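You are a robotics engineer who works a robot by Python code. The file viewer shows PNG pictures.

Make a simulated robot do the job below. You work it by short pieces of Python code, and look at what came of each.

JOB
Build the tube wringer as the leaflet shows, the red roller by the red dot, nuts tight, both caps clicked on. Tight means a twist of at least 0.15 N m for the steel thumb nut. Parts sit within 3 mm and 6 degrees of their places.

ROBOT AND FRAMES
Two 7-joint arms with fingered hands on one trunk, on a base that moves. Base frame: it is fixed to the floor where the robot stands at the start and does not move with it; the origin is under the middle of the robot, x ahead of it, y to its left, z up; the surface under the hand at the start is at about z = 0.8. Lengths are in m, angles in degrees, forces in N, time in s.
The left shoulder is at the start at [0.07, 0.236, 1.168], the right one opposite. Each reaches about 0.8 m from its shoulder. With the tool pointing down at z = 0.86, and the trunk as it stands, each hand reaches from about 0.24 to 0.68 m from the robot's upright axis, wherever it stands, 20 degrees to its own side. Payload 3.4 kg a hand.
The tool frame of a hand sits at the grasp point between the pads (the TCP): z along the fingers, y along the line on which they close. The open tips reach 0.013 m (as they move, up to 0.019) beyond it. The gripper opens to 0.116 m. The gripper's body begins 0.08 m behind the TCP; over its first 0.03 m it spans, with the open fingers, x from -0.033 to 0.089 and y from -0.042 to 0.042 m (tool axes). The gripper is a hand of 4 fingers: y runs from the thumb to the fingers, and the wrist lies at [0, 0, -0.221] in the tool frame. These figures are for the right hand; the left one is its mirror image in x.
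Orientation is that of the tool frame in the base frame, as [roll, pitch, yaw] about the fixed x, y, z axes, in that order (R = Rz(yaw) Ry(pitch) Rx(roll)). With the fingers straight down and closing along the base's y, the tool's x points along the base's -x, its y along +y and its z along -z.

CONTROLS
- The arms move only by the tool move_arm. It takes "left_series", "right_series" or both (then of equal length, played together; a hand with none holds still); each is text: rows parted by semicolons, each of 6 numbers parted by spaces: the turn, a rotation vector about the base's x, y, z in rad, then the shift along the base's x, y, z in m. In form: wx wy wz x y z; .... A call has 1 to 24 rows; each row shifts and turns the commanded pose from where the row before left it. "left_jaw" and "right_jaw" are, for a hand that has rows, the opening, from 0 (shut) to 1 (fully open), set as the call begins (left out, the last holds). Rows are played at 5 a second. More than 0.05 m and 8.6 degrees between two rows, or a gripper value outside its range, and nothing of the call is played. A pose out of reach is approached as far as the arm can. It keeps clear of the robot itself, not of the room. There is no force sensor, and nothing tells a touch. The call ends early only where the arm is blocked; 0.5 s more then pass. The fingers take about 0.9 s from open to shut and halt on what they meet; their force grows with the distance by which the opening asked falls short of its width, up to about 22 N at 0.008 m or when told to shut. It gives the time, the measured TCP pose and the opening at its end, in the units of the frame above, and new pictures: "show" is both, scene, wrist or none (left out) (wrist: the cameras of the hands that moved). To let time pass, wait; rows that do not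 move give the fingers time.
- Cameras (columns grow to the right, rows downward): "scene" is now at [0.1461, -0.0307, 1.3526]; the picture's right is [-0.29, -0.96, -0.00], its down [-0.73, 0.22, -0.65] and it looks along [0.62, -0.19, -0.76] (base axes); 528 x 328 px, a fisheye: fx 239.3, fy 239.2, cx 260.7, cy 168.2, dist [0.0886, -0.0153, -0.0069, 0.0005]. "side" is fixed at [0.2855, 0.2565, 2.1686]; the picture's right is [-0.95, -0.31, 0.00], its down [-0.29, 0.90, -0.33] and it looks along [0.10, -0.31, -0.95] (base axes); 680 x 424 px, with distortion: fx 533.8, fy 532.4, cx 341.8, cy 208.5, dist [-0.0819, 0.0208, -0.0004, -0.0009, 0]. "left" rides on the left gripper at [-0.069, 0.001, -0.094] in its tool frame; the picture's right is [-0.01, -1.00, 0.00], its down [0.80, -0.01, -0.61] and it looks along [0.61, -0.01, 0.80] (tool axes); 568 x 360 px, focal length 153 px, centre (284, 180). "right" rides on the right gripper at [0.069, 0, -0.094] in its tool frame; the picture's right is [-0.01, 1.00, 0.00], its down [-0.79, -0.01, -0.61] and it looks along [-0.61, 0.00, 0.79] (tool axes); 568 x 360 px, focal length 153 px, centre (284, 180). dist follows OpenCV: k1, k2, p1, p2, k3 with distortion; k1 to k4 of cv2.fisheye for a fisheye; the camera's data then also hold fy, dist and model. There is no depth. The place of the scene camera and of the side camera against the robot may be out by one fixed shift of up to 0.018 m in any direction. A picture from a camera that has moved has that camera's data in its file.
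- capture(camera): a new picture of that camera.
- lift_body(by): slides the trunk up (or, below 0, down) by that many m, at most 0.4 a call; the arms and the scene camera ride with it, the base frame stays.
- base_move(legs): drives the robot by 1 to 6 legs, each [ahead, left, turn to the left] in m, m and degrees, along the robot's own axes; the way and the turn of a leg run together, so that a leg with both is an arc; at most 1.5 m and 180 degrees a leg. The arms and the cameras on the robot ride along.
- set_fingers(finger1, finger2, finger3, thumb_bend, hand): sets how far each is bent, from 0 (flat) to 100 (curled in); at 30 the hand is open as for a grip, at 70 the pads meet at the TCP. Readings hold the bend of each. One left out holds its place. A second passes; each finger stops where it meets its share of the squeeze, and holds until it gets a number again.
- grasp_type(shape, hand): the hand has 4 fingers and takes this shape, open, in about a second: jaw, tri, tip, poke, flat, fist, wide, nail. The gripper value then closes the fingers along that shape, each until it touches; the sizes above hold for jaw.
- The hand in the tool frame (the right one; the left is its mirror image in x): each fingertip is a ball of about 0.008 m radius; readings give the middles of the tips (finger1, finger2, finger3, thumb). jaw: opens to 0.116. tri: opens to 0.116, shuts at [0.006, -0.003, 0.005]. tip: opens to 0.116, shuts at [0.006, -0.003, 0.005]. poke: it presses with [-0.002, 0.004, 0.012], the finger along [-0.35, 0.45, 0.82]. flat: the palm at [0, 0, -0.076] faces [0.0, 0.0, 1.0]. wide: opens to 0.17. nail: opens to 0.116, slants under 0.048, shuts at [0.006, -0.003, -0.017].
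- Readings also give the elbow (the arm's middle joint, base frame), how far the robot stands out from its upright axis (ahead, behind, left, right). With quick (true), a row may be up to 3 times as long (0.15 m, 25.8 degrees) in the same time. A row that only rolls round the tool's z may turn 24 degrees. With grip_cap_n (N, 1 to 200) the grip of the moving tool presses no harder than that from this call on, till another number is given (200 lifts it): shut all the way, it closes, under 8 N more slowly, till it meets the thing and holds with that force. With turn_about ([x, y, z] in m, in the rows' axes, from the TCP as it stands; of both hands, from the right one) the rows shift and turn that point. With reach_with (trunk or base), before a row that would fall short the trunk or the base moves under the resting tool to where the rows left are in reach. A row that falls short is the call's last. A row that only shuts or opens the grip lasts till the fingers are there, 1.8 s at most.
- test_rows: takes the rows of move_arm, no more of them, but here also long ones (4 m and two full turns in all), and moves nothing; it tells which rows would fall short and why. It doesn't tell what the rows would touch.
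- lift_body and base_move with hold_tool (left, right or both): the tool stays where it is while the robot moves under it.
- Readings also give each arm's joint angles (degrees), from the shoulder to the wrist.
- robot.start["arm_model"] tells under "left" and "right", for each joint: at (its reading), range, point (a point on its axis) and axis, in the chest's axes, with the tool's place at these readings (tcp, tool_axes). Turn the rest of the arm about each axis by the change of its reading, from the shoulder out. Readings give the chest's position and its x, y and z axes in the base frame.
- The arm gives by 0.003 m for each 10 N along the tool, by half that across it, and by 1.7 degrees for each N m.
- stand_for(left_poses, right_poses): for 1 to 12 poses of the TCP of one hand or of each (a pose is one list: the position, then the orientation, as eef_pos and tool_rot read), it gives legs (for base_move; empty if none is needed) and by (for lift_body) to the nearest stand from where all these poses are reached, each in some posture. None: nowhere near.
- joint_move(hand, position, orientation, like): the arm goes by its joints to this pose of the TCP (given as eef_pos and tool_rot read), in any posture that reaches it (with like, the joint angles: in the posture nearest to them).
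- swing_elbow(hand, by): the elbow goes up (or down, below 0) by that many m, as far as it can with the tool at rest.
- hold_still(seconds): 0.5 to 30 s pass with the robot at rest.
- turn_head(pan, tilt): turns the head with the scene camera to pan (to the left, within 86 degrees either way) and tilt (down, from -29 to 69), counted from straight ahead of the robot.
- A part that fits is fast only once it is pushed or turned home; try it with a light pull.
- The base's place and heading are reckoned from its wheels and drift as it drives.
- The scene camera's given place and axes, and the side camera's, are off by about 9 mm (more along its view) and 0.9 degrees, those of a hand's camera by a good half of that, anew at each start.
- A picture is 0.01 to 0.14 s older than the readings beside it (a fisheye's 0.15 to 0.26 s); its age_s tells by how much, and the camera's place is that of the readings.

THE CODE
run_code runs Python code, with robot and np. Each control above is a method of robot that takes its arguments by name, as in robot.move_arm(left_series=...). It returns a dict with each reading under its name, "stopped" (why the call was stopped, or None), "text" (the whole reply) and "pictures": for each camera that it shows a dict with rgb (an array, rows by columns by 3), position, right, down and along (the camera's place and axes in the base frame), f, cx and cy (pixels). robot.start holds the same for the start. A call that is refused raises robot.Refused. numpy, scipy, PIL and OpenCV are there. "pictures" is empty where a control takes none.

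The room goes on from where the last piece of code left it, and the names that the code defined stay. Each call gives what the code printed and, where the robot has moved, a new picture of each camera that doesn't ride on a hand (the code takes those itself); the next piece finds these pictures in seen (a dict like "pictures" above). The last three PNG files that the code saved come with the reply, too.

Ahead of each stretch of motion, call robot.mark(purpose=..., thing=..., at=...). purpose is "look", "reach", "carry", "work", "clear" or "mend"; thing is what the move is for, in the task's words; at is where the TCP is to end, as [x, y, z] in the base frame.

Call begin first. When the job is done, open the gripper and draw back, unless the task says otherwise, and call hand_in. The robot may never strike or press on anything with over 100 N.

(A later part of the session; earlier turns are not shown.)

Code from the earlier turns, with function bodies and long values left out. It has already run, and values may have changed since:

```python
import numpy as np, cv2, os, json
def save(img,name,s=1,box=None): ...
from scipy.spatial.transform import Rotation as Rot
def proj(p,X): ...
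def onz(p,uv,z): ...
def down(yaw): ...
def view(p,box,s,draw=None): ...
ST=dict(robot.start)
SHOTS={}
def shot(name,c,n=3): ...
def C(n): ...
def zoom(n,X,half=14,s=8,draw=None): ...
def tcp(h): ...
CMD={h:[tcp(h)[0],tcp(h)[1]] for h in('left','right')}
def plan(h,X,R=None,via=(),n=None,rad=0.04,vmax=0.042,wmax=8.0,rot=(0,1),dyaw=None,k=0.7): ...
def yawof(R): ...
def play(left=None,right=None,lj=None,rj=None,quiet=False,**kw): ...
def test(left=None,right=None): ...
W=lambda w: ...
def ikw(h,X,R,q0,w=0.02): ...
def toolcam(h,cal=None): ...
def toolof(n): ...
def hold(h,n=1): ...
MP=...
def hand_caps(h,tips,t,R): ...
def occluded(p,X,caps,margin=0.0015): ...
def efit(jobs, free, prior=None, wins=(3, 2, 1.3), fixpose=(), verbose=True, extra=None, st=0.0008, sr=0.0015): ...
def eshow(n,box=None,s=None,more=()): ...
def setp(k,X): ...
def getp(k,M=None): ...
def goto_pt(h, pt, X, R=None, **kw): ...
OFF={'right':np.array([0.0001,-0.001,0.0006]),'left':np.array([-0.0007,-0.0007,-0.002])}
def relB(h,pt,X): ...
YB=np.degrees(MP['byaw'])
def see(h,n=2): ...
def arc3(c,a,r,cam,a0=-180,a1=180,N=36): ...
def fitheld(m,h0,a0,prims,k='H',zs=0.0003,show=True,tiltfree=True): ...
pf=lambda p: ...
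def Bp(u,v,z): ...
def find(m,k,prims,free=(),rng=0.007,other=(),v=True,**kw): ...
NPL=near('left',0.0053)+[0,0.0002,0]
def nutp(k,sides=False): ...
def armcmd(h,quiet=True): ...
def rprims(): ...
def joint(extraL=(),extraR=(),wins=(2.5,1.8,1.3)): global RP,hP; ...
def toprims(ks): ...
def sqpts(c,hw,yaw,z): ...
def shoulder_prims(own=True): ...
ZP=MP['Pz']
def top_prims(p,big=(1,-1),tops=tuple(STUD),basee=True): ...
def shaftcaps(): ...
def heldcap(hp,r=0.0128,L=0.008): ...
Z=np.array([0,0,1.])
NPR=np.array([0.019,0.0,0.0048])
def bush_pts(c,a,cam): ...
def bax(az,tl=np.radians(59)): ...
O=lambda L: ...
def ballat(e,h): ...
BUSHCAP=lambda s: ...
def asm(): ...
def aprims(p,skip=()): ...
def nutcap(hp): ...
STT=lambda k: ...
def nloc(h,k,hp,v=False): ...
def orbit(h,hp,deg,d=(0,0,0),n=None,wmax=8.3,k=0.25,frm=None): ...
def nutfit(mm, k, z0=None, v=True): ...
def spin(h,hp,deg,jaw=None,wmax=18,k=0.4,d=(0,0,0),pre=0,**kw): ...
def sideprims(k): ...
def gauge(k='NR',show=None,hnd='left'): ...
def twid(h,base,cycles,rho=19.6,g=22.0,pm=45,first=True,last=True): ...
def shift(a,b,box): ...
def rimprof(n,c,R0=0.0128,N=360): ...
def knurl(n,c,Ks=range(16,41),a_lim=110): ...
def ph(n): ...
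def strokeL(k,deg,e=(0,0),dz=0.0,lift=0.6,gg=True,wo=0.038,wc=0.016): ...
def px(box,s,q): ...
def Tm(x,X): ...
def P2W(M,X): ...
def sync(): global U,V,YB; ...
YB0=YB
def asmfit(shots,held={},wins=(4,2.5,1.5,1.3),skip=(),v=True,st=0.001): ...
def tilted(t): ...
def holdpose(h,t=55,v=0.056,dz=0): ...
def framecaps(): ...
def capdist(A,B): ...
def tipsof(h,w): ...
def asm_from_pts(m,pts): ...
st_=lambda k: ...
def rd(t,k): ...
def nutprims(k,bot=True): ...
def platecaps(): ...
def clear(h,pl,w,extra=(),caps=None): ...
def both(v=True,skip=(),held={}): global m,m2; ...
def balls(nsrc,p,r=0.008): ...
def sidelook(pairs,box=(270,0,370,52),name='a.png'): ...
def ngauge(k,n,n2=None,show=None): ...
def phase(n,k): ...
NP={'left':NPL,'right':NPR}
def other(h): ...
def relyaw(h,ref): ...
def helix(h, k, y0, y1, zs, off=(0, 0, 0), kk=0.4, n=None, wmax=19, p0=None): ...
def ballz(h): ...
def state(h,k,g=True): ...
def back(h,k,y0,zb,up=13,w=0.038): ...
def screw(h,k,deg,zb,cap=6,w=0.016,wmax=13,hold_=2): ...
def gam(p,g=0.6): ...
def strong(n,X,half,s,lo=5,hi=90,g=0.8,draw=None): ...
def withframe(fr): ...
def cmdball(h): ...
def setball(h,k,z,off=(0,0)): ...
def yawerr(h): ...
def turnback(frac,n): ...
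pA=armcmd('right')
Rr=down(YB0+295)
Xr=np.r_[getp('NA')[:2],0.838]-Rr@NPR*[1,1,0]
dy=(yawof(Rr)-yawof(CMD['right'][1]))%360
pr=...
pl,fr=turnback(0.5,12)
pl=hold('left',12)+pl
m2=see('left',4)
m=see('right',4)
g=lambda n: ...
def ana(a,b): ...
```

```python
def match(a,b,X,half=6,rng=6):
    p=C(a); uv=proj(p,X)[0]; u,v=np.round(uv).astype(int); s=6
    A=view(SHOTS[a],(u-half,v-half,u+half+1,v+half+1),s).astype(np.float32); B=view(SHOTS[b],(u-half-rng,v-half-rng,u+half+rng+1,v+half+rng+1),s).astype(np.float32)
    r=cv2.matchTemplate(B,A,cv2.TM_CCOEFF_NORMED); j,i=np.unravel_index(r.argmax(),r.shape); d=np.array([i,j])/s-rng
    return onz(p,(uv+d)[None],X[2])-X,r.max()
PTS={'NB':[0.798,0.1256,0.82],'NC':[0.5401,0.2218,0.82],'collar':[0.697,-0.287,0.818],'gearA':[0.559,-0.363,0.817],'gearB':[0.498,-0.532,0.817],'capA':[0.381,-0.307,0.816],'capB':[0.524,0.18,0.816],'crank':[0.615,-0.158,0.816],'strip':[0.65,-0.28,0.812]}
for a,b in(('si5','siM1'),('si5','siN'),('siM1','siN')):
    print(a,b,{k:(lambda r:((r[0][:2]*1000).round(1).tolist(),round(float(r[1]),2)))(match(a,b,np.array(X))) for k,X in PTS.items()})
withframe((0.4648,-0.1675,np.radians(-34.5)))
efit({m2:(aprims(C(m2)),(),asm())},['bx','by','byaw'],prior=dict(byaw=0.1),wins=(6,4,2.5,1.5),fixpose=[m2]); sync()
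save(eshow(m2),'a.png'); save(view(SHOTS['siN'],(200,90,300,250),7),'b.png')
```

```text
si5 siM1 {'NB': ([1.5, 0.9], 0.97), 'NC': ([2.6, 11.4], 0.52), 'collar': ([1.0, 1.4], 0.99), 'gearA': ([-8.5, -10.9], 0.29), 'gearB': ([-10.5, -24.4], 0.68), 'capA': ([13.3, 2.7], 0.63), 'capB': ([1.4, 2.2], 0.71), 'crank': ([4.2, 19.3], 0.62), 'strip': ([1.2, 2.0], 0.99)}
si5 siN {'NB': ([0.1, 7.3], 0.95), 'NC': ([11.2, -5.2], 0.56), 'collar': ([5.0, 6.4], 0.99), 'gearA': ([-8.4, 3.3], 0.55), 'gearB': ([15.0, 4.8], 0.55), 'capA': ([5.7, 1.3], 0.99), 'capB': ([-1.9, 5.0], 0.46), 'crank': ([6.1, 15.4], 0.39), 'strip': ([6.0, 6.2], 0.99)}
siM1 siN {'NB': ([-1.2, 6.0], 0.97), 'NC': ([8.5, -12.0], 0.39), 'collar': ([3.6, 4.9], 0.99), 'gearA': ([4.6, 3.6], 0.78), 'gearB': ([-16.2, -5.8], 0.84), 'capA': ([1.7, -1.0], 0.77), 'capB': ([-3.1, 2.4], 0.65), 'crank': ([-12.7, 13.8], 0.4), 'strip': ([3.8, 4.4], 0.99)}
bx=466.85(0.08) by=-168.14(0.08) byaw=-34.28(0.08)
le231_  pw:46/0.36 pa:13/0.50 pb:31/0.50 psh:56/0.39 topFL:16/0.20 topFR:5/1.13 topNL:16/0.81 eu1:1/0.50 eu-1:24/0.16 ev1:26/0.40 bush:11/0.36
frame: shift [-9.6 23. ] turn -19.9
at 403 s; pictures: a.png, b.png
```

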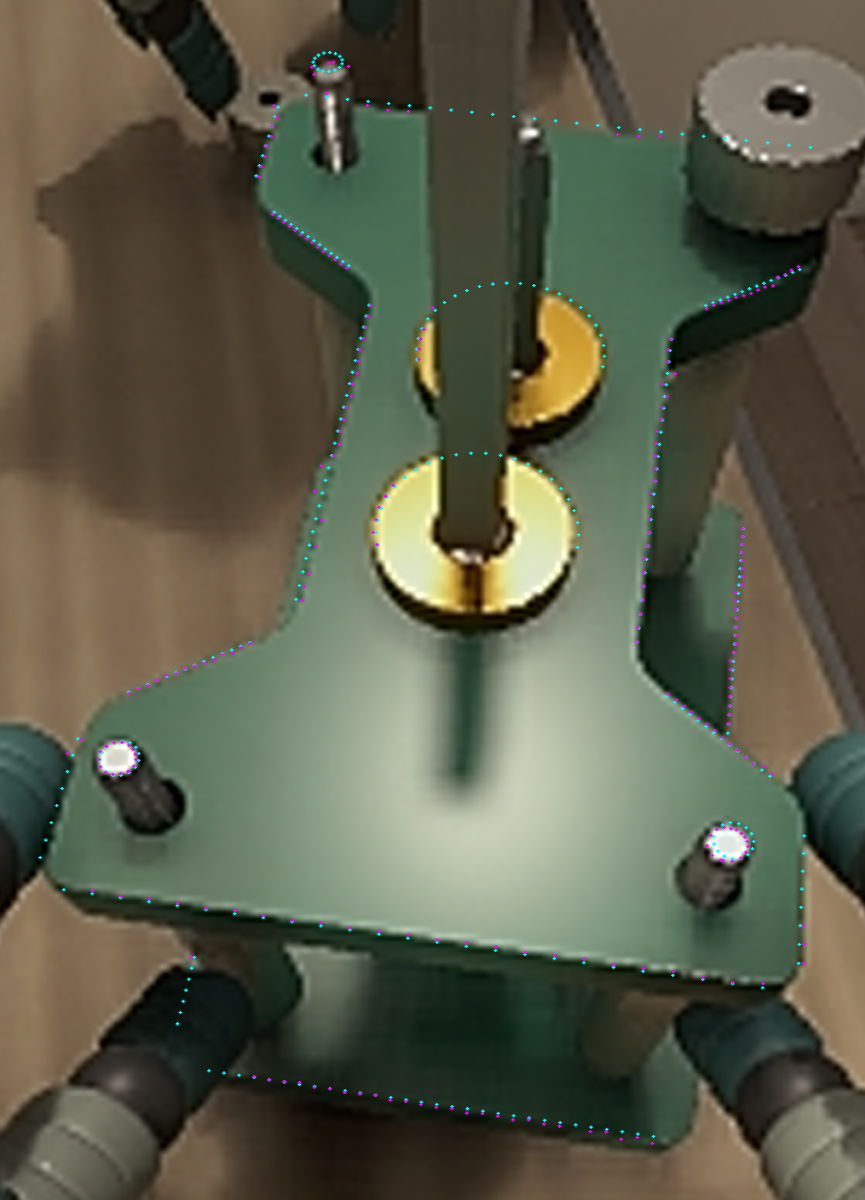

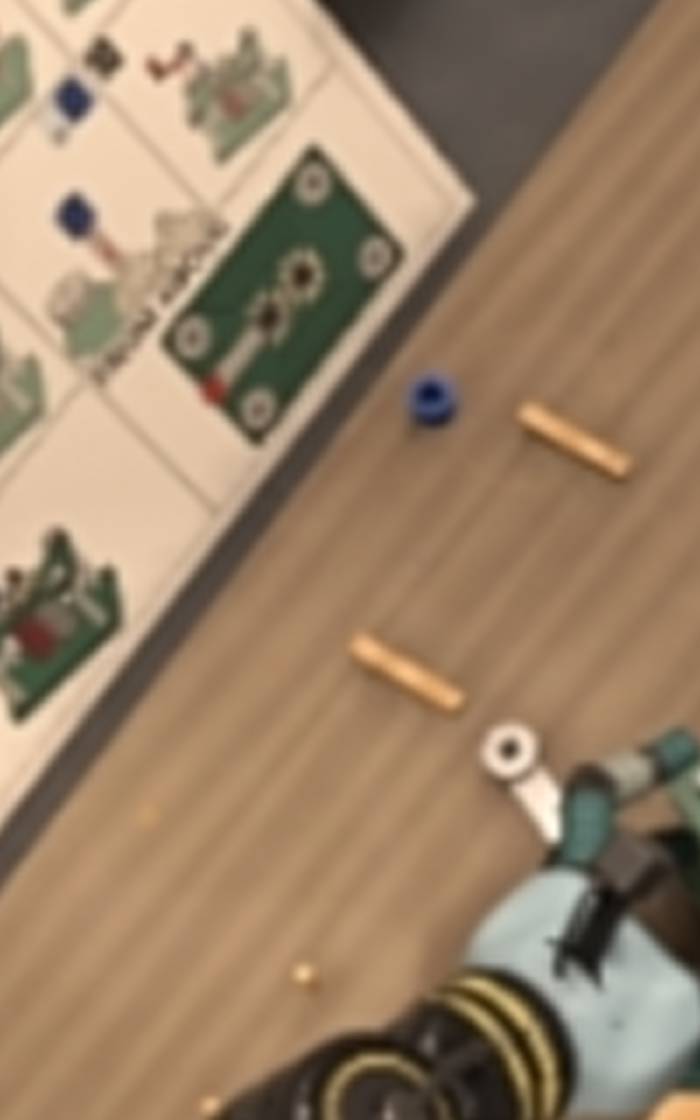

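```python
def onboard(X): X=np.array(X,float); return X+np.r_[0.0053-0.0135*(X[1]+0.287),0.0060+0.0135*(X[0]-0.697),0]
ZN=0.8211
setp('NC',onboard([0.5401,0.2218,ZN])); setp('NB',onboard([0.798,0.1256,ZN]))
MP['NAz']=ZN; x=find(m,'NA',nutp('NA'),free=['nr'],prior=dict(nr=0.0005),rng=0.003); print(MP['nr'])
Xr=goto_pt('right',NPR*[1,1,0],getp('NA')); Xr[2]=0.8275
Rl=down(-70); Xl=np.r_[getp('NC')[:2],0.845]-Rl@NPL*[1,1,0]; cl,R0_=CMD['left']
pl=plan('left',Xl,Rl,via=[cl-R0_[:,2]*0.05,np.array([0.54,0.05,0.93]),Xl+[0,0,0.05]],n=20,rad=0.04,rot=(0.15,0.85))
pl=hold('left',2)+pl
pr=plan('right',Xr,via=[Xr+[0,0,0.009]],n=7,rad=0.005,k=0.5)
test(left=pl,right=pr+[pr[-1]]*(len(pl)-len(pr))); print(clear('left',pl[:10],0.114)); print(ikw('left',Xl,Rl,ST['left_joint angles']))
```

```text
NAx=428.54(0.11) NAy=-386.68(0.10) nr=12.54(0.08)
ri232_  NA_onr:35/0.17 NA_onb:10/0.43
NA coarse [-0.   1.2] in tool [17.01  8.37 17.4 ]
0.012543016073656633
every row is in reach
left fingertips at the last pose, as now bent (base frame): [[0.588, 0.243, 0.841], [0.56, 0.274, 0.84], [0.487, 0.247, 0.84], [0.49, 0.209, 0.841]]
right fingertips at the last pose, as now bent (base frame): [[0.454, -0.382, 0.823], [0.461, -0.419, 0.823], [0.41, -0.429, 0.824], [0.403, -0.392, 0.824]]
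[7, 7, 10, 14, 24, 35, 50, 67, 86, 106]
(array([  54.6585,  101.6553,  -79.8738,  132.2477, -102.1227,   67.4462, -112.5623]), np.float64(0.016261592491339363))
at 403 s; pictures: scene, side
```

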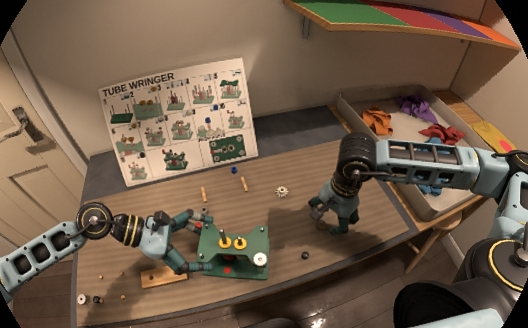

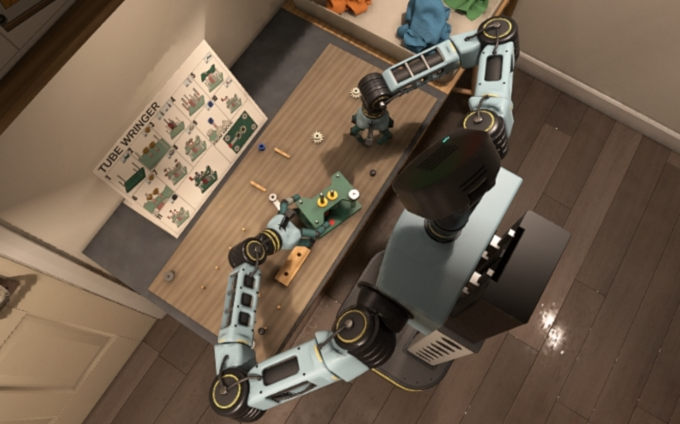

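```python
MP['nr']=0.0126
robot.mark(purpose='reach',thing='thumb nuts',at=Xl.tolist())
play(left=pl,right=pr,lj=W(0.114))
m2=see('left',4); m=see('right',4)
x=find(m,'NA',nutp('NA'),rng=0.004); MP['NCtx']=MP['NCty']=0; x2=find(m2,'NC',nutp('NC'),free=['NCz'],prior=dict(NCz=0.001))
save(np.hstack([zoom(gam(C(m)),getp('NA'),50,6),zoom(gam(C(m2)),getp('NC'),50,6)]),'a.png'); save(gam(C(m2))['rgb'],'b.png',2)
print(yawerr('right'),yawerr('left'))
```

```text
["left joints allow a turn about the tool's z of: [60.0, -280.0]", "right joints allow a turn about the tool's z of: [320.0, -20.0]"]
left t=407.6 [0.5308 0.2423 0.8441] yaw -70.0 err mm [-1.  -1.2 -0.9] deg [-0.3  0.1 -0. ] w 0.1129 q [55, 103, -81, 132, -102, 67, -114] chest z 1.1675
right t=407.6 [ 0.4318 -0.4054  0.8286] yaw -79.7 err mm [-0.9  0.7  1.1] deg [-0.1  0.3 -0.3] w 0.0365 q [66, 75, -88, 127, -108, 77, -150] chest z 1.1675
NAx=428.55(0.10) NAy=-386.16(0.09)
ri234_  NA_onr:30/0.14 NA_onb:10/0.17
NA coarse [0.2 0.8] in tool [19.7   0.05  7.18]
NCx=537.39(0.11) NCy=224.01(0.22) NCz=821.40(0.55)
le233_  NC_onr:39/0.23 NC_onb:14/0.17
NC coarse [-1. -1.] in tool [-19.35  -0.45  22.88]
rot err cam [-0.11  0.2  -0.3 ] read [-0.05  0.3  -0.3 ] rot err cam [-0.27  0.12 -0.05] read [-0.26  0.12 -0.  ]
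at 408 s; pictures: scene, side, a.png, b.png
```

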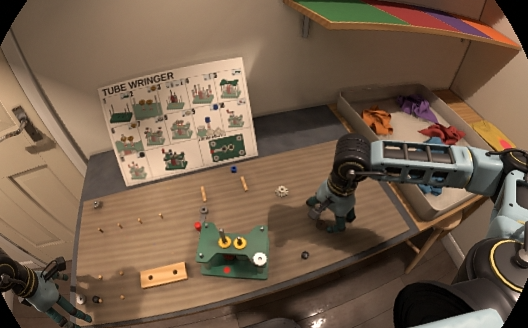

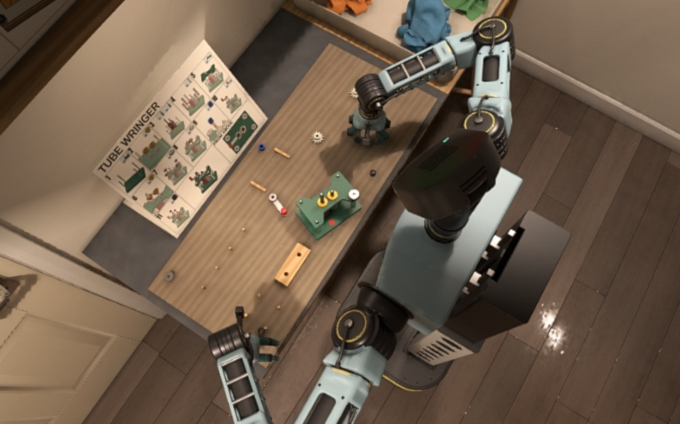

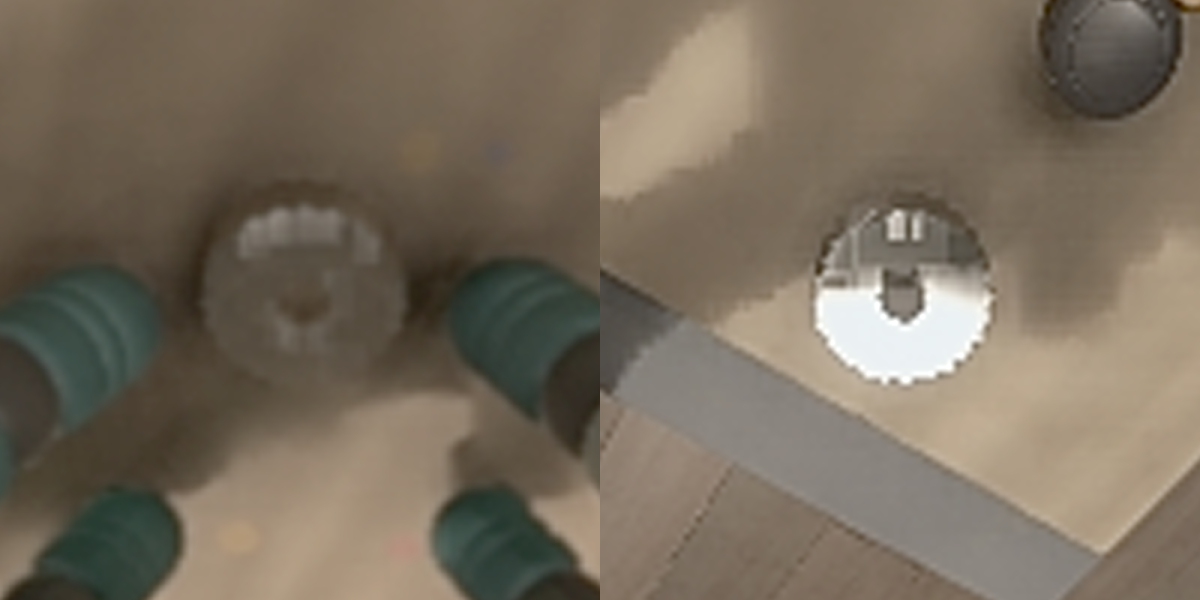

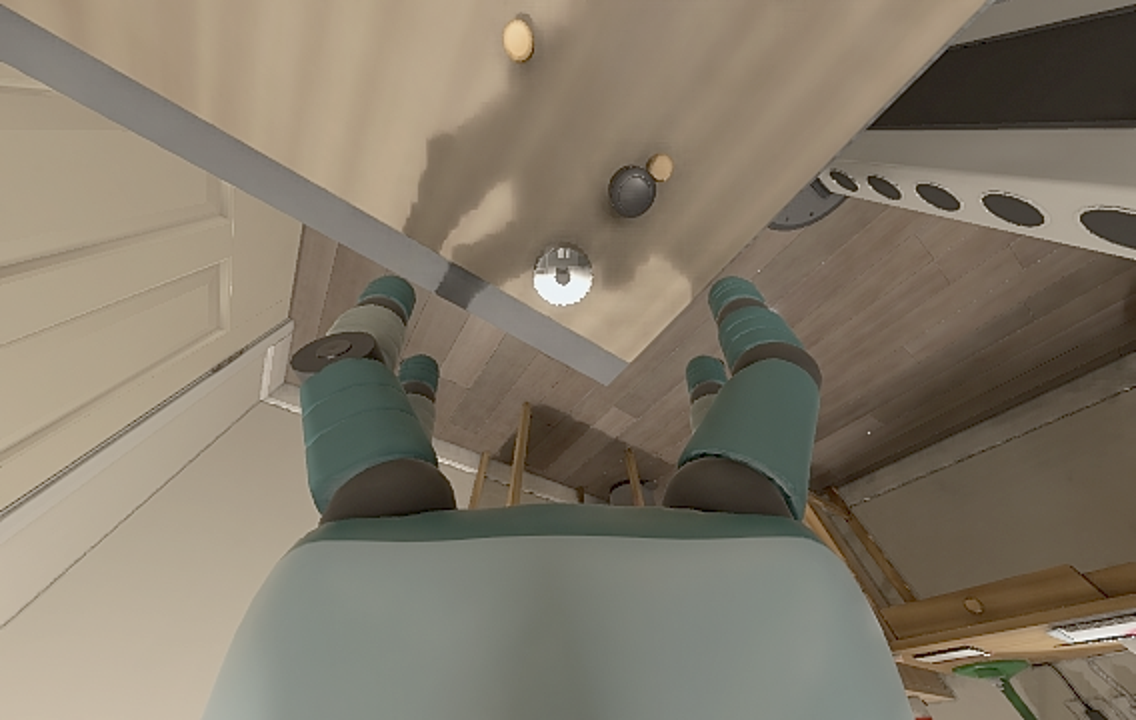

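```python
Xr=goto_pt('right',np.array([0.019,0,0.0024]),getp('NA')); Xl=goto_pt('left',np.array([-0.019,0.0002,0.0024]),getp('NC'))
play(left=plan('left',Xl,n=7,k=0.8),right=plan('right',Xr,n=7,k=0.8),lj=W(0.036))
m2=see('left',4); m=see('right',4)
x=find(m,'NA',nutp('NA'),free=['NAz'],prior=dict(NAz=0.001),rng=0.003); x2=find(m2,'NC',nutp('NC'),free=['NCz'],prior=dict(NCz=0.001),rng=0.003)
print(ST['left_fingertips'],ST['right_fingertips'])
save(np.hstack([zoom(gam(C(m)),getp('NA'),50,6),zoom(gam(C(m2)),getp('NC'),50,6)]),'a.png')
```

```text
["left joints allow a turn about the tool's z of: [60.0, -280.0]", "right joints allow a turn about the tool's z of: [320.0, -20.0]"]
left t=409.6 [0.5301 0.2434 0.825 ] yaw -70.1 err mm [-1.2  0.6  0.5] deg [-0.3  0.1 -0.1] w 0.0346 q [54, 101, -82, 131, -104, 64, -112] chest z 1.1675
right t=409.6 [ 0.4313 -0.4047  0.8238] yaw -79.7 err mm [-1.3  0.8  1.1] deg [-0.1  0.3 -0.3] w 0.0365 q [65, 75, -88, 127, -109, 76, -150] chest z 1.1675
NAx=428.28(0.10) NAy=-385.96(0.27) NAz=821.96(0.49)
ri236_  NA_onr:39/0.23 NA_onb:12/0.19
NA coarse [-0. -0.] in tool [18.83  0.02  1.11]
NCx=536.87(0.11) NCy=224.64(0.22) NCz=820.19(0.48)
le235_  NC_onr:39/0.29 NC_onb:16/0.57
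NC coarse [-0. -0.] in tool [-18.76  -0.26   4.52]
[[-0.0186, 0.0265, 0.005], [0.019, 0.0261, 0.0054], [0.0187, -0.026, 0.0054], [-0.0189, -0.0252, 0.0042]] [[0.019, 0.0261, 0.0051], [-0.0188, 0.0263, 0.0049], [-0.0191, -0.0261, 0.0041], [0.0177, -0.0259, 0.0037]]
at 410 s; pictures: scene, side, a.png
```

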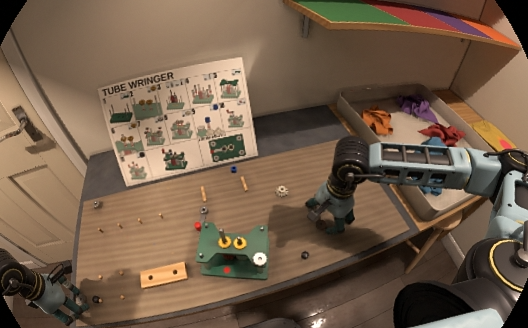

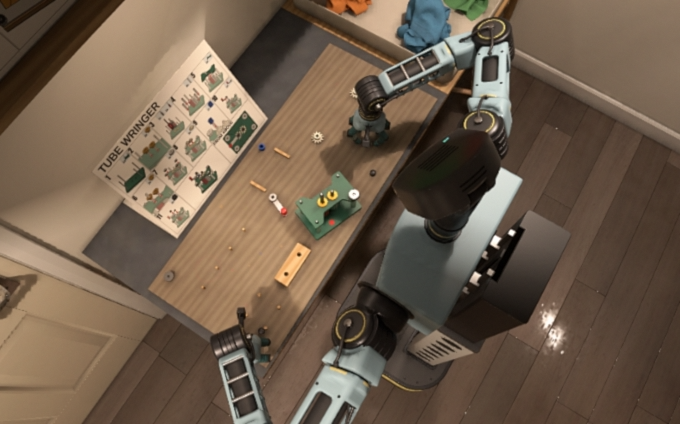

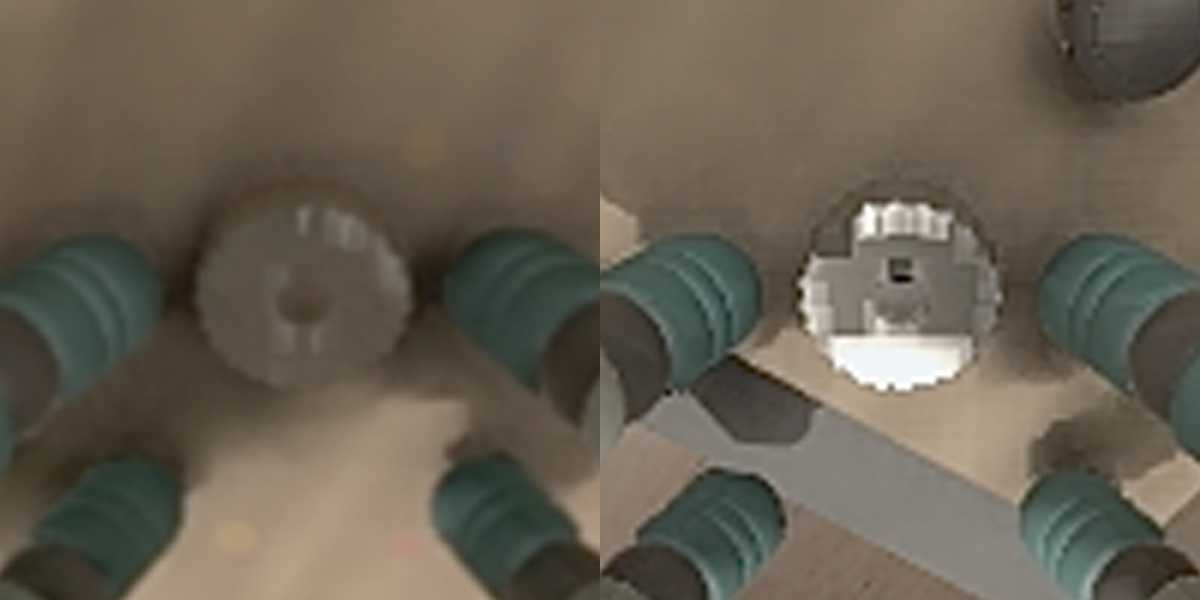

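```python
play(left=plan('left',CMD['left'][0]+[0,0,-0.002],n=2,k=0.3),right=plan('right',CMD['right'][0]+[0,0,-0.0004],n=2,k=0.3),quiet=True)
play(left=hold('left'),right=hold('right'),lj=W(0.018),rj=W(0.018),grip_cap_n=7)
print(ST['left_fingertips'],ST['right_fingertips'])
robot.mark(purpose='carry',thing='thumb nuts',at=(STT('FR')+[0,0,0.02]).tolist())
play(left=plan('left',CMD['left'][0]+[0,0,0.02],n=4,k=0.6),right=plan('right',CMD['right'][0]+[0,0,0.02],n=4,k=0.6))
print(ST['left_fingertips'],ST['right_fingertips'])
m2=see('left',4); m=see('right',4)
hR,aR=fitheld(m,np.array([0.019,0,0.0025]),np.array([0,0,-1.]),nutp('H'),zs=0.001); save(eshow(m),'b.png')
hL,aL=fitheld(m2,np.array([-0.019,0,0.0025]),np.array([0,0,-1.]),nutp('H'),zs=0.001); save(eshow(m2),'c.png')
save(np.hstack([view(gam(C(m)),(234,100,334,200),6),view(gam(C(m2)),(234,100,334,200),6)]),'a.png')
```

```text
["left joints allow a turn about the tool's z of: [60.0, -280.0]", "right joints allow a turn about the tool's z of: [320.0, -20.0]"]
["left joints allow a turn about the tool's z of: [60.0, -280.0]", "right joints allow a turn about the tool's z of: [320.0, -20.0]"]
left t=411.9 [0.5289 0.243  0.8228] yaw -70.0 err mm [-2.4  0.2  0.3] deg [-0.2  0.  -0. ] w 0.0183 q [53, 101, -83, 131, -105, 64, -112] chest z 1.1675
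right t=411.9 [ 0.4311 -0.4047  0.8236] yaw -79.7 err mm [-1.5  0.8  1.3] deg [-0.1  0.3 -0.3] w 0.0203 q [65, 75, -88, 127, -109, 76, -150] chest z 1.1675
[[-0.0192, 0.0188, 0.0039], [0.0196, 0.0098, 0.0018], [0.0186, -0.0092, 0.0011], [-0.0187, -0.0173, 0.0039]] [[0.0191, 0.0195, 0.0037], [-0.0195, 0.0083, 0.0012], [-0.0188, -0.0079, 0.0014], [0.0192, -0.0172, 0.0044]]
["left joints allow a turn about the tool's z of: [60.0, -280.0]", "right joints allow a turn about the tool's z of: [320.0, -20.0]"]
left t=413.3 [0.532  0.2424 0.8411] yaw -70.1 err mm [ 0.7 -0.4 -1.4] deg [-0.3  0.1 -0.1] w 0.0194 q [55, 102, -80, 132, -102, 67, -113] chest z 1.1675
right t=413.3 [ 0.4329 -0.4041  0.8435] yaw -79.7 err mm [0.3 1.4 1.2] deg [-0.1  0.3 -0.3] w 0.0205 q [67, 76, -87, 129, -106, 79, -150] chest z 1.1675
[[-0.0191, 0.0199, 0.0046], [0.0189, 0.0135, 0.0027], [0.0192, -0.0132, 0.0035], [-0.0191, -0.0177, 0.0046]] [[0.0191, 0.0195, 0.0037], [-0.0195, 0.0083, 0.0012], [-0.019, -0.0087, 0.0027], [0.0192, -0.0172, 0.0044]]
Hx=428.97(0.17) Hy=-387.14(0.53) Hz=840.00(0.89) Htx=-0.93(1.64) Hty=-1.20(1.28)
ri238_  H_onr:26/0.22 H_onb:16/0.16
in tool [17.95 -0.4   2.76] tilt uv [-0.1 -1.5]
Hx=537.74(0.13) Hy=224.87(0.35) Hz=839.95(0.75) Htx=-1.25(1.36) Hty=-1.37(1.36)
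le237_  H_onr:31/0.14 H_onb:16/0.47
in tool [-18.86  -0.04   2.37] tilt uv [-0.3 -1.8]
at 413 s; pictures: scene, side, b.png, c.png, a.png
```

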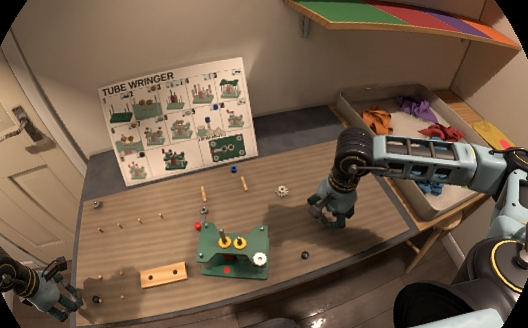

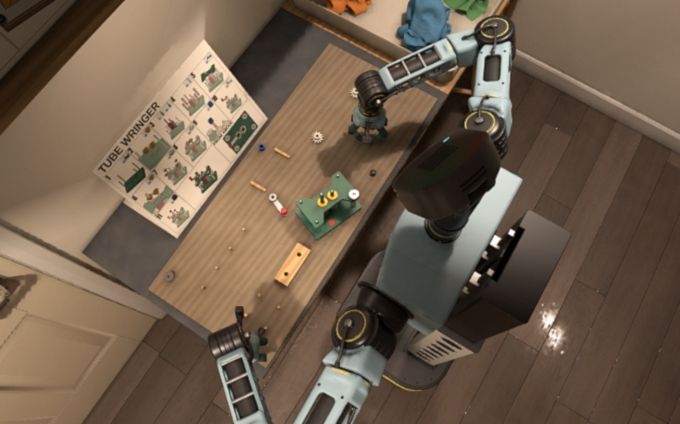

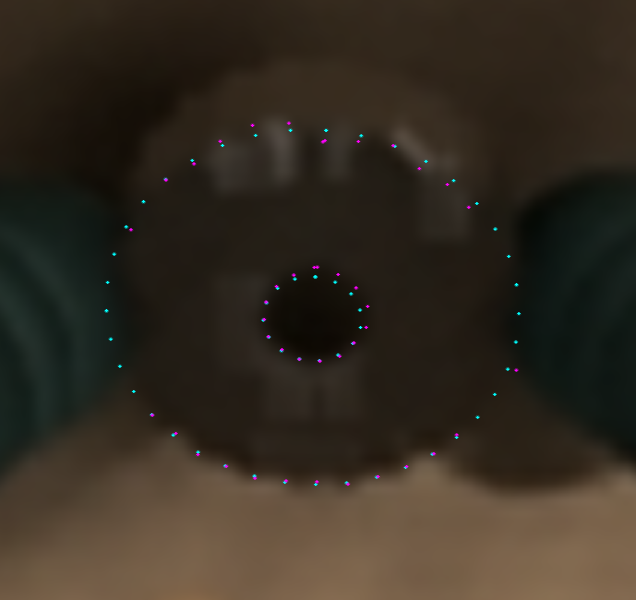

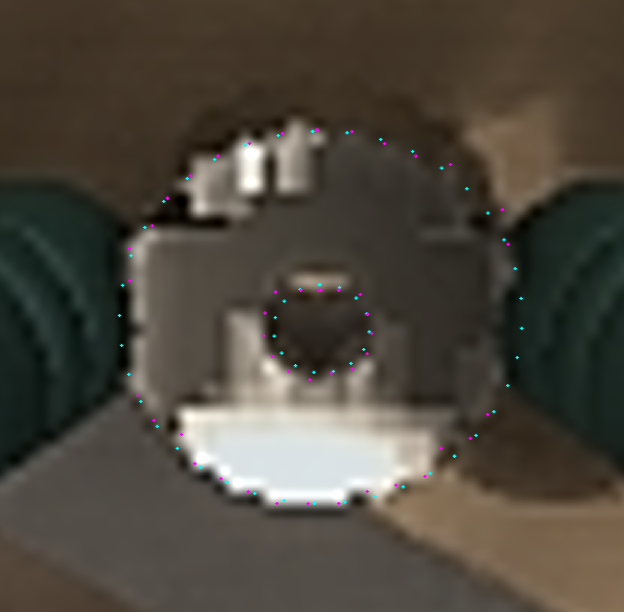

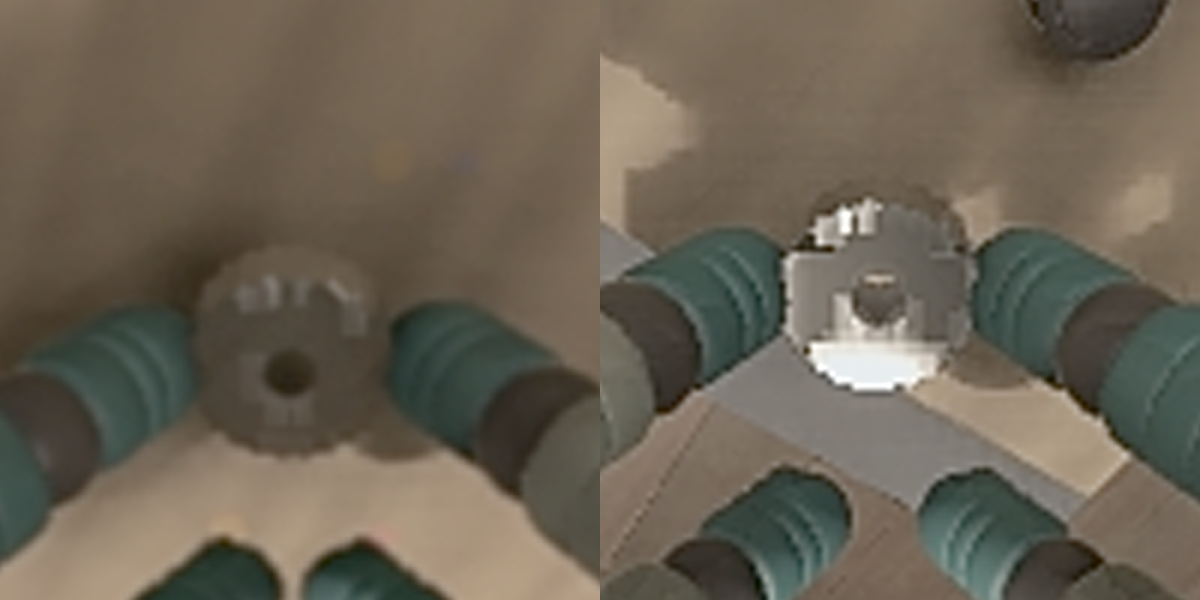

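```python
def campose(h,X,R):
    q=dict(toolcam(h)); q['position']=X+R@q['position']
    for k in('right','down','along'): q[k]=R@q[k]
    return q
def bodycaps(h,X,R):
    s=-1 if h=='left' else 1
    return [(X+R@np.array([-0.005*s,0,-0.112]),X+R@np.array([-0.005*s,0,-0.22]),0.042,0.045),(X+R@np.array([s*0.02,0,-0.125]),X+R@np.array([s*0.069,0,-0.112]),0.012,0.016)]
def gaugesearch(h,k,other_yaws,us,vs,zs,ys,opt=None):
    o=other(h); S=STT(k); res=[]; opt=NP[o] if opt is None else opt
    OH=[]; 
    for y in other_yaws: Ro=down(YB+y); Xo=np.r_[S[:2],ZP+0.0103]-Ro@opt; OH.append((hand_caps(o,tipsof(o,0.02),Xo,Ro),bodycaps(o,Xo,Ro)))
    fc=framecaps()+platecaps()
    for u in us:
      for v in vs:
        for z in zs:
          for y in ys:
            R=down(YB+y); X=Bp(u,v,z); q=campose(h,X,R); P=arc3(np.r_[S[:2],ZP+0.004],Z,0.0128,q['position'],120,240,13); P=np.vstack([P,arc3(np.r_[S[:2],ZP+0.0135],Z,0.0128,q['position'],-60,60,13)])
            d=(S-q['position'])@q['along']
            if d<0.03: continue
            uv=proj(q,P)
            if uv[:,0].min()<20 or uv[:,0].max()>548 or uv[:,1].min()<15 or uv[:,1].max()>(300 if (abs(uv[:,0]-284).min()>185) else 245): continue
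            own=hand_caps(h,tipsof(h,0.02),X,R); vis=~occluded(q,P,own+shaftcaps(),0.002)
            if vis.mean()<0.95: continue
            vv=[(vis&~occluded(q,P,a,0.001)).mean() for a,b in OH]
            cl=min(capdist(own,fc),min(capdist(own+bodycaps(h,X,R),a+b) for a,b in OH))
            if cl<0.025: continue
            g=np.linalg.norm(proj(q,S+[0,0,0.001])-proj(q,S))
            res.append((round(g*max(vv[0],vv[-1]),2),u,v,z,y,np.round(vv,2).tolist(),round(cl*1000),uv.mean(0).round().tolist()))
    res.sort(reverse=True); return res
res=gaugesearch('left','FR',[360,315,270,230,190],np.arange(-0.02,0.13,0.03),np.arange(0.07,0.2,0.03),[0.872,0.90],np.arange(-20,120,10))
for r in res[:25]: print(r)
```

```text
(np.float64(1.19), np.float64(0.09999999999999999), np.float64(0.1), 0.9, np.int64(-20), [0.04, 0.15, 0.65, 0.96, 0.77], 28, [488.0, 185.0])
(np.float64(1.1), np.float64(0.09999999999999999), np.float64(0.16), 0.872, np.int64(0), [0.46, 0.35, 0.77, 0.92, 0.62], 53, [520.0, 254.0])
(np.float64(1.02), np.float64(0.09999999999999999), np.float64(0.13), 0.9, np.int64(-10), [0.19, 0.19, 0.69, 0.92, 0.69], 45, [494.0, 205.0])
(np.float64(0.91), np.float64(0.039999999999999994), np.float64(0.13), 0.9, np.int64(0), [0.46, 0.46, 0.85, 0.88, 0.54], 29, [510.0, 183.0])
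(np.float64(0.9), np.float64(0.09999999999999999), np.float64(0.1), 0.9, np.int64(-10), [0.12, 0.12, 0.69, 0.96, 0.69], 29, [458.0, 209.0])
(np.float64(0.9), np.float64(0.06999999999999999), np.float64(0.16), 0.872, np.int64(10), [0.5, 0.42, 0.77, 0.85, 0.54], 41, [502.0, 258.0])
(np.float64(0.89), np.float64(0.06999999999999999), np.float64(0.16), 0.9, np.int64(0), [0.54, 0.38, 0.77, 0.92, 0.58], 56, [513.0, 208.0])
(np.float64(0.88), np.float64(0.09999999999999999), np.float64(0.07), 0.9, np.int64(-10), [0.0, 0.15, 0.62, 0.96, 0.77], 26, [424.0, 213.0])
(np.float64(0.86), np.float64(0.09999999999999999), np.float64(0.16), 0.9, np.int64(0), [0.38, 0.31, 0.73, 0.92, 0.65], 66, [487.0, 227.0])
(np.float64(0.82), np.float64(0.09999999999999999), np.float64(0.19), 0.9, np.int64(0), [0.5, 0.38, 0.73, 0.92, 0.58], 88, [515.0, 227.0])
(np.float64(0.81), np.float64(0.06999999999999999), np.float64(0.13), 0.9, np.int64(0), [0.46, 0.35, 0.77, 0.96, 0.58], 30, [481.0, 208.0])
(np.float64(0.8), np.float64(0.09999999999999999), np.float64(0.19), 0.872, np.int64(10), [0.46, 0.38, 0.73, 0.88, 0.54], 79, [497.0, 273.0])
(np.float64(0.8), np.float64(0.039999999999999994), np.float64(0.19), 0.872, np.int64(20), [0.35, 0.5, 0.85, 0.77, 0.5], 65, [509.0, 266.0])
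(np.float64(0.79), np.float64(0.09999999999999999), np.float64(0.13), 0.9, np.int64(0), [0.27, 0.27, 0.69, 0.92, 0.65], 45, [459.0, 228.0])
(np.float64(0.79), np.float64(0.039999999999999994), np.float64(0.16), 0.872, np.int64(20), [0.38, 0.5, 0.85, 0.85, 0.5], 37, [490.0, 261.0])
(np.float64(0.77), np.float64(0.09999999999999999), np.float64(0.1), 0.9, np.int64(0), [0.12, 0.19, 0.69, 0.92, 0.69], 31, [431.0, 228.0])
(np.float64(0.76), np.float64(0.009999999999999998), np.float64(0.13), 0.9, np.int64(10), [0.31, 0.54, 0.96, 0.77, 0.46], 27, [508.0, 186.0])
(np.float64(0.73), np.float64(0.039999999999999994), np.float64(0.16), 0.9, np.int64(10), [0.38, 0.54, 0.85, 0.85, 0.5], 52, [501.0, 214.0])
(np.float64(0.73), np.float64(0.039999999999999994), np.float64(0.13), 0.9, np.int64(10), [0.46, 0.5, 0.85, 0.88, 0.54], 27, [475.0, 210.0])
(np.float64(0.72), np.float64(0.06999999999999999), np.float64(0.13), 0.9, np.int64(10), [0.46, 0.38, 0.77, 0.96, 0.62], 29, [449.0, 229.0])
(np.float64(0.71), np.float64(0.06999999999999999), np.float64(0.19), 0.9, np.int64(10), [0.46, 0.46, 0.85, 0.85, 0.54], 79, [496.0, 234.0])
(np.float64(0.67), np.float64(0.06999999999999999), np.float64(0.16), 0.9, np.int64(10), [0.5, 0.46, 0.81, 0.85, 0.54], 54, [473.0, 232.0])
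(np.float64(0.64), np.float64(0.009999999999999998), np.float64(0.16), 0.9, np.int64(20), [0.27, 0.54, 0.92, 0.77, 0.46], 51, [493.0, 219.0])
(np.float64(0.63), np.float64(0.009999999999999998), np.float64(0.19), 0.872, np.int64(30), [0.27, 0.58, 0.92, 0.73, 0.42], 65, [495.0, 271.0])
(np.float64(0.63), np.float64(-0.02), np.float64(0.16), 0.872, np.int64(30), [0.23, 0.62, 0.92, 0.65, 0.35], 37, [521.0, 251.0])
at 413 s; pictures: none, as the robot has not moved
```

```python
hR=np.array([0.0185,-0.0003,0.0025]); hL=np.array([-0.0189,0,0.0024])
Rr=down(YB+358); Xr=np.r_[STT('FR')[:2],ZP+0.032]-Rr@hR; cr=CMD['right'][0]
print(ikw('right',Xr,Rr,ST['right_joint angles'])[0].round())
Rl=down(YB+3); Xl=Bp(0.08,0.155,0.888); cl=CMD['left'][0]
pr=plan('right',Xr,Rr,via=[cr+[0.003,0.01,0.07],Xr+[0,-0.05,0.018],Xr+[0,0,0.012]],n=14,rad=0.025,rot=(0.1,0.8))
pl=plan('left',Xl,Rl,via=[cl+[0,-0.01,0.045]],n=14,rad=0.03,rot=(0.1,0.9))
test(left=pl,right=pr); print(clear('right',pr,0.02))
play(left=pl,right=pr)
m2=see('left',4); m=see('right',4); asmfit([m,m2],held={'right':nutcap(hR),'left':nutcap(hL)},skip=('FR',))
for h,n in(('left',m2),('right',m)): OFF[h]=toolof(n)[0]-CMD[h][0]; print(h,(OFF[h]*1000).round(1))
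save(eshow(m),'a.png'); save(eshow(m2),'b.png')
hR2,aR=fitheld(m,hR,np.array([0,0,-1.]),nutp('H'),zs=0.0005); print(relB('right',hR2,STT('FR')),ST['left_fingertips'],ST['right_fingertips'])
save(zoom(gam(C(m2)),STT('FR')+[0,0,0.005],40,12),'c.png')
```

```text
[  80.   43.  -83.  125.  -96.   94. -166.]
every row is in reach
left fingertips at the last pose, as now bent (base frame): [[0.646, -0.079, 0.883], [0.61, -0.065, 0.885], [0.596, -0.087, 0.885], [0.626, -0.111, 0.884]]
right fingertips at the last pose, as now bent (base frame): [[0.472, -0.218, 0.928], [0.496, -0.249, 0.931], [0.486, -0.263, 0.93], [0.45, -0.248, 0.928]]
[116, 114, 112, 111, 105, 89, 72, 58, 47, 35, 26, 22, 21, 15]
["left joints allow a turn about the tool's z of: [130.0, -220.0]", "right joints allow a turn about the tool's z of: [340.0, 0.0]"]
left t=416.8 [ 0.6175 -0.0873  0.8865] yaw -31.5 err mm [-2.8 -2.2 -1.5] deg [-0.1  0.4 -0.2] w 0.0187 q [71, 30, -78, 98, -106, 94, -42] chest z 1.1714
right t=416.8 [ 0.4765 -0.2424  0.9329] yaw -36.5 err mm [-0.   2.9  0.8] deg [-0.3 -0.2 -0.2] w 0.0197 q [79, 42, -83, 126, -97, 95, -164] chest z 1.1714
bx=467.56(0.78) by=-167.80(0.77) byaw=-34.48(0.11)
ri240_ pert [ 0.18 -0.92 -0.51] [-0.03  0.06 -0.02] sd [0.77 0.76 0.21] pw:48/0.34 pa:15/1.08 pb:34/0.33 psh:51/0.34 topFL:10/0.37 topNL:13/0.40 eu-1:46/0.48 bush:2/0.52
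le239_ pert [-0.2   0.9  -0.41] [-0.   -0.   -0.01] sd [0.78 0.77 0.4 ] pw:18/0.65 pa:7/0.39 pb:16/0.15 psh:14/0.35 eu1:39/0.17 eu-1:3/0.24 ev-1:22/0.11
frame: shift [-8.9 23.3] turn -20.1
left [-1.7 -2.3 -2.3]
right [ 1.3  3.7 -0.1]
Hx=463.34(0.23) Hy=-231.02(0.20) Hz=929.27(0.46) Htx=0.47(0.99) Hty=0.42(1.08)
ri240_  H_onr:28/0.19 H_onb:16/0.31
in tool [17.93 -0.13  2.63] tilt uv [0.1 0.6]
[-0.6393  3.4479 20.9235] [[-0.0191, 0.0199, 0.0046], [0.0197, 0.0126, 0.0029], [0.0188, -0.0104, 0.0029], [-0.0191, -0.0177, 0.0046]] [[0.0192, 0.0186, 0.0035], [-0.0195, 0.0083, 0.0012], [-0.019, -0.0074, 0.0006], [0.0192, -0.0172, 0.0044]]
at 417 s; pictures: scene, side, a.png, b.png, c.png
```

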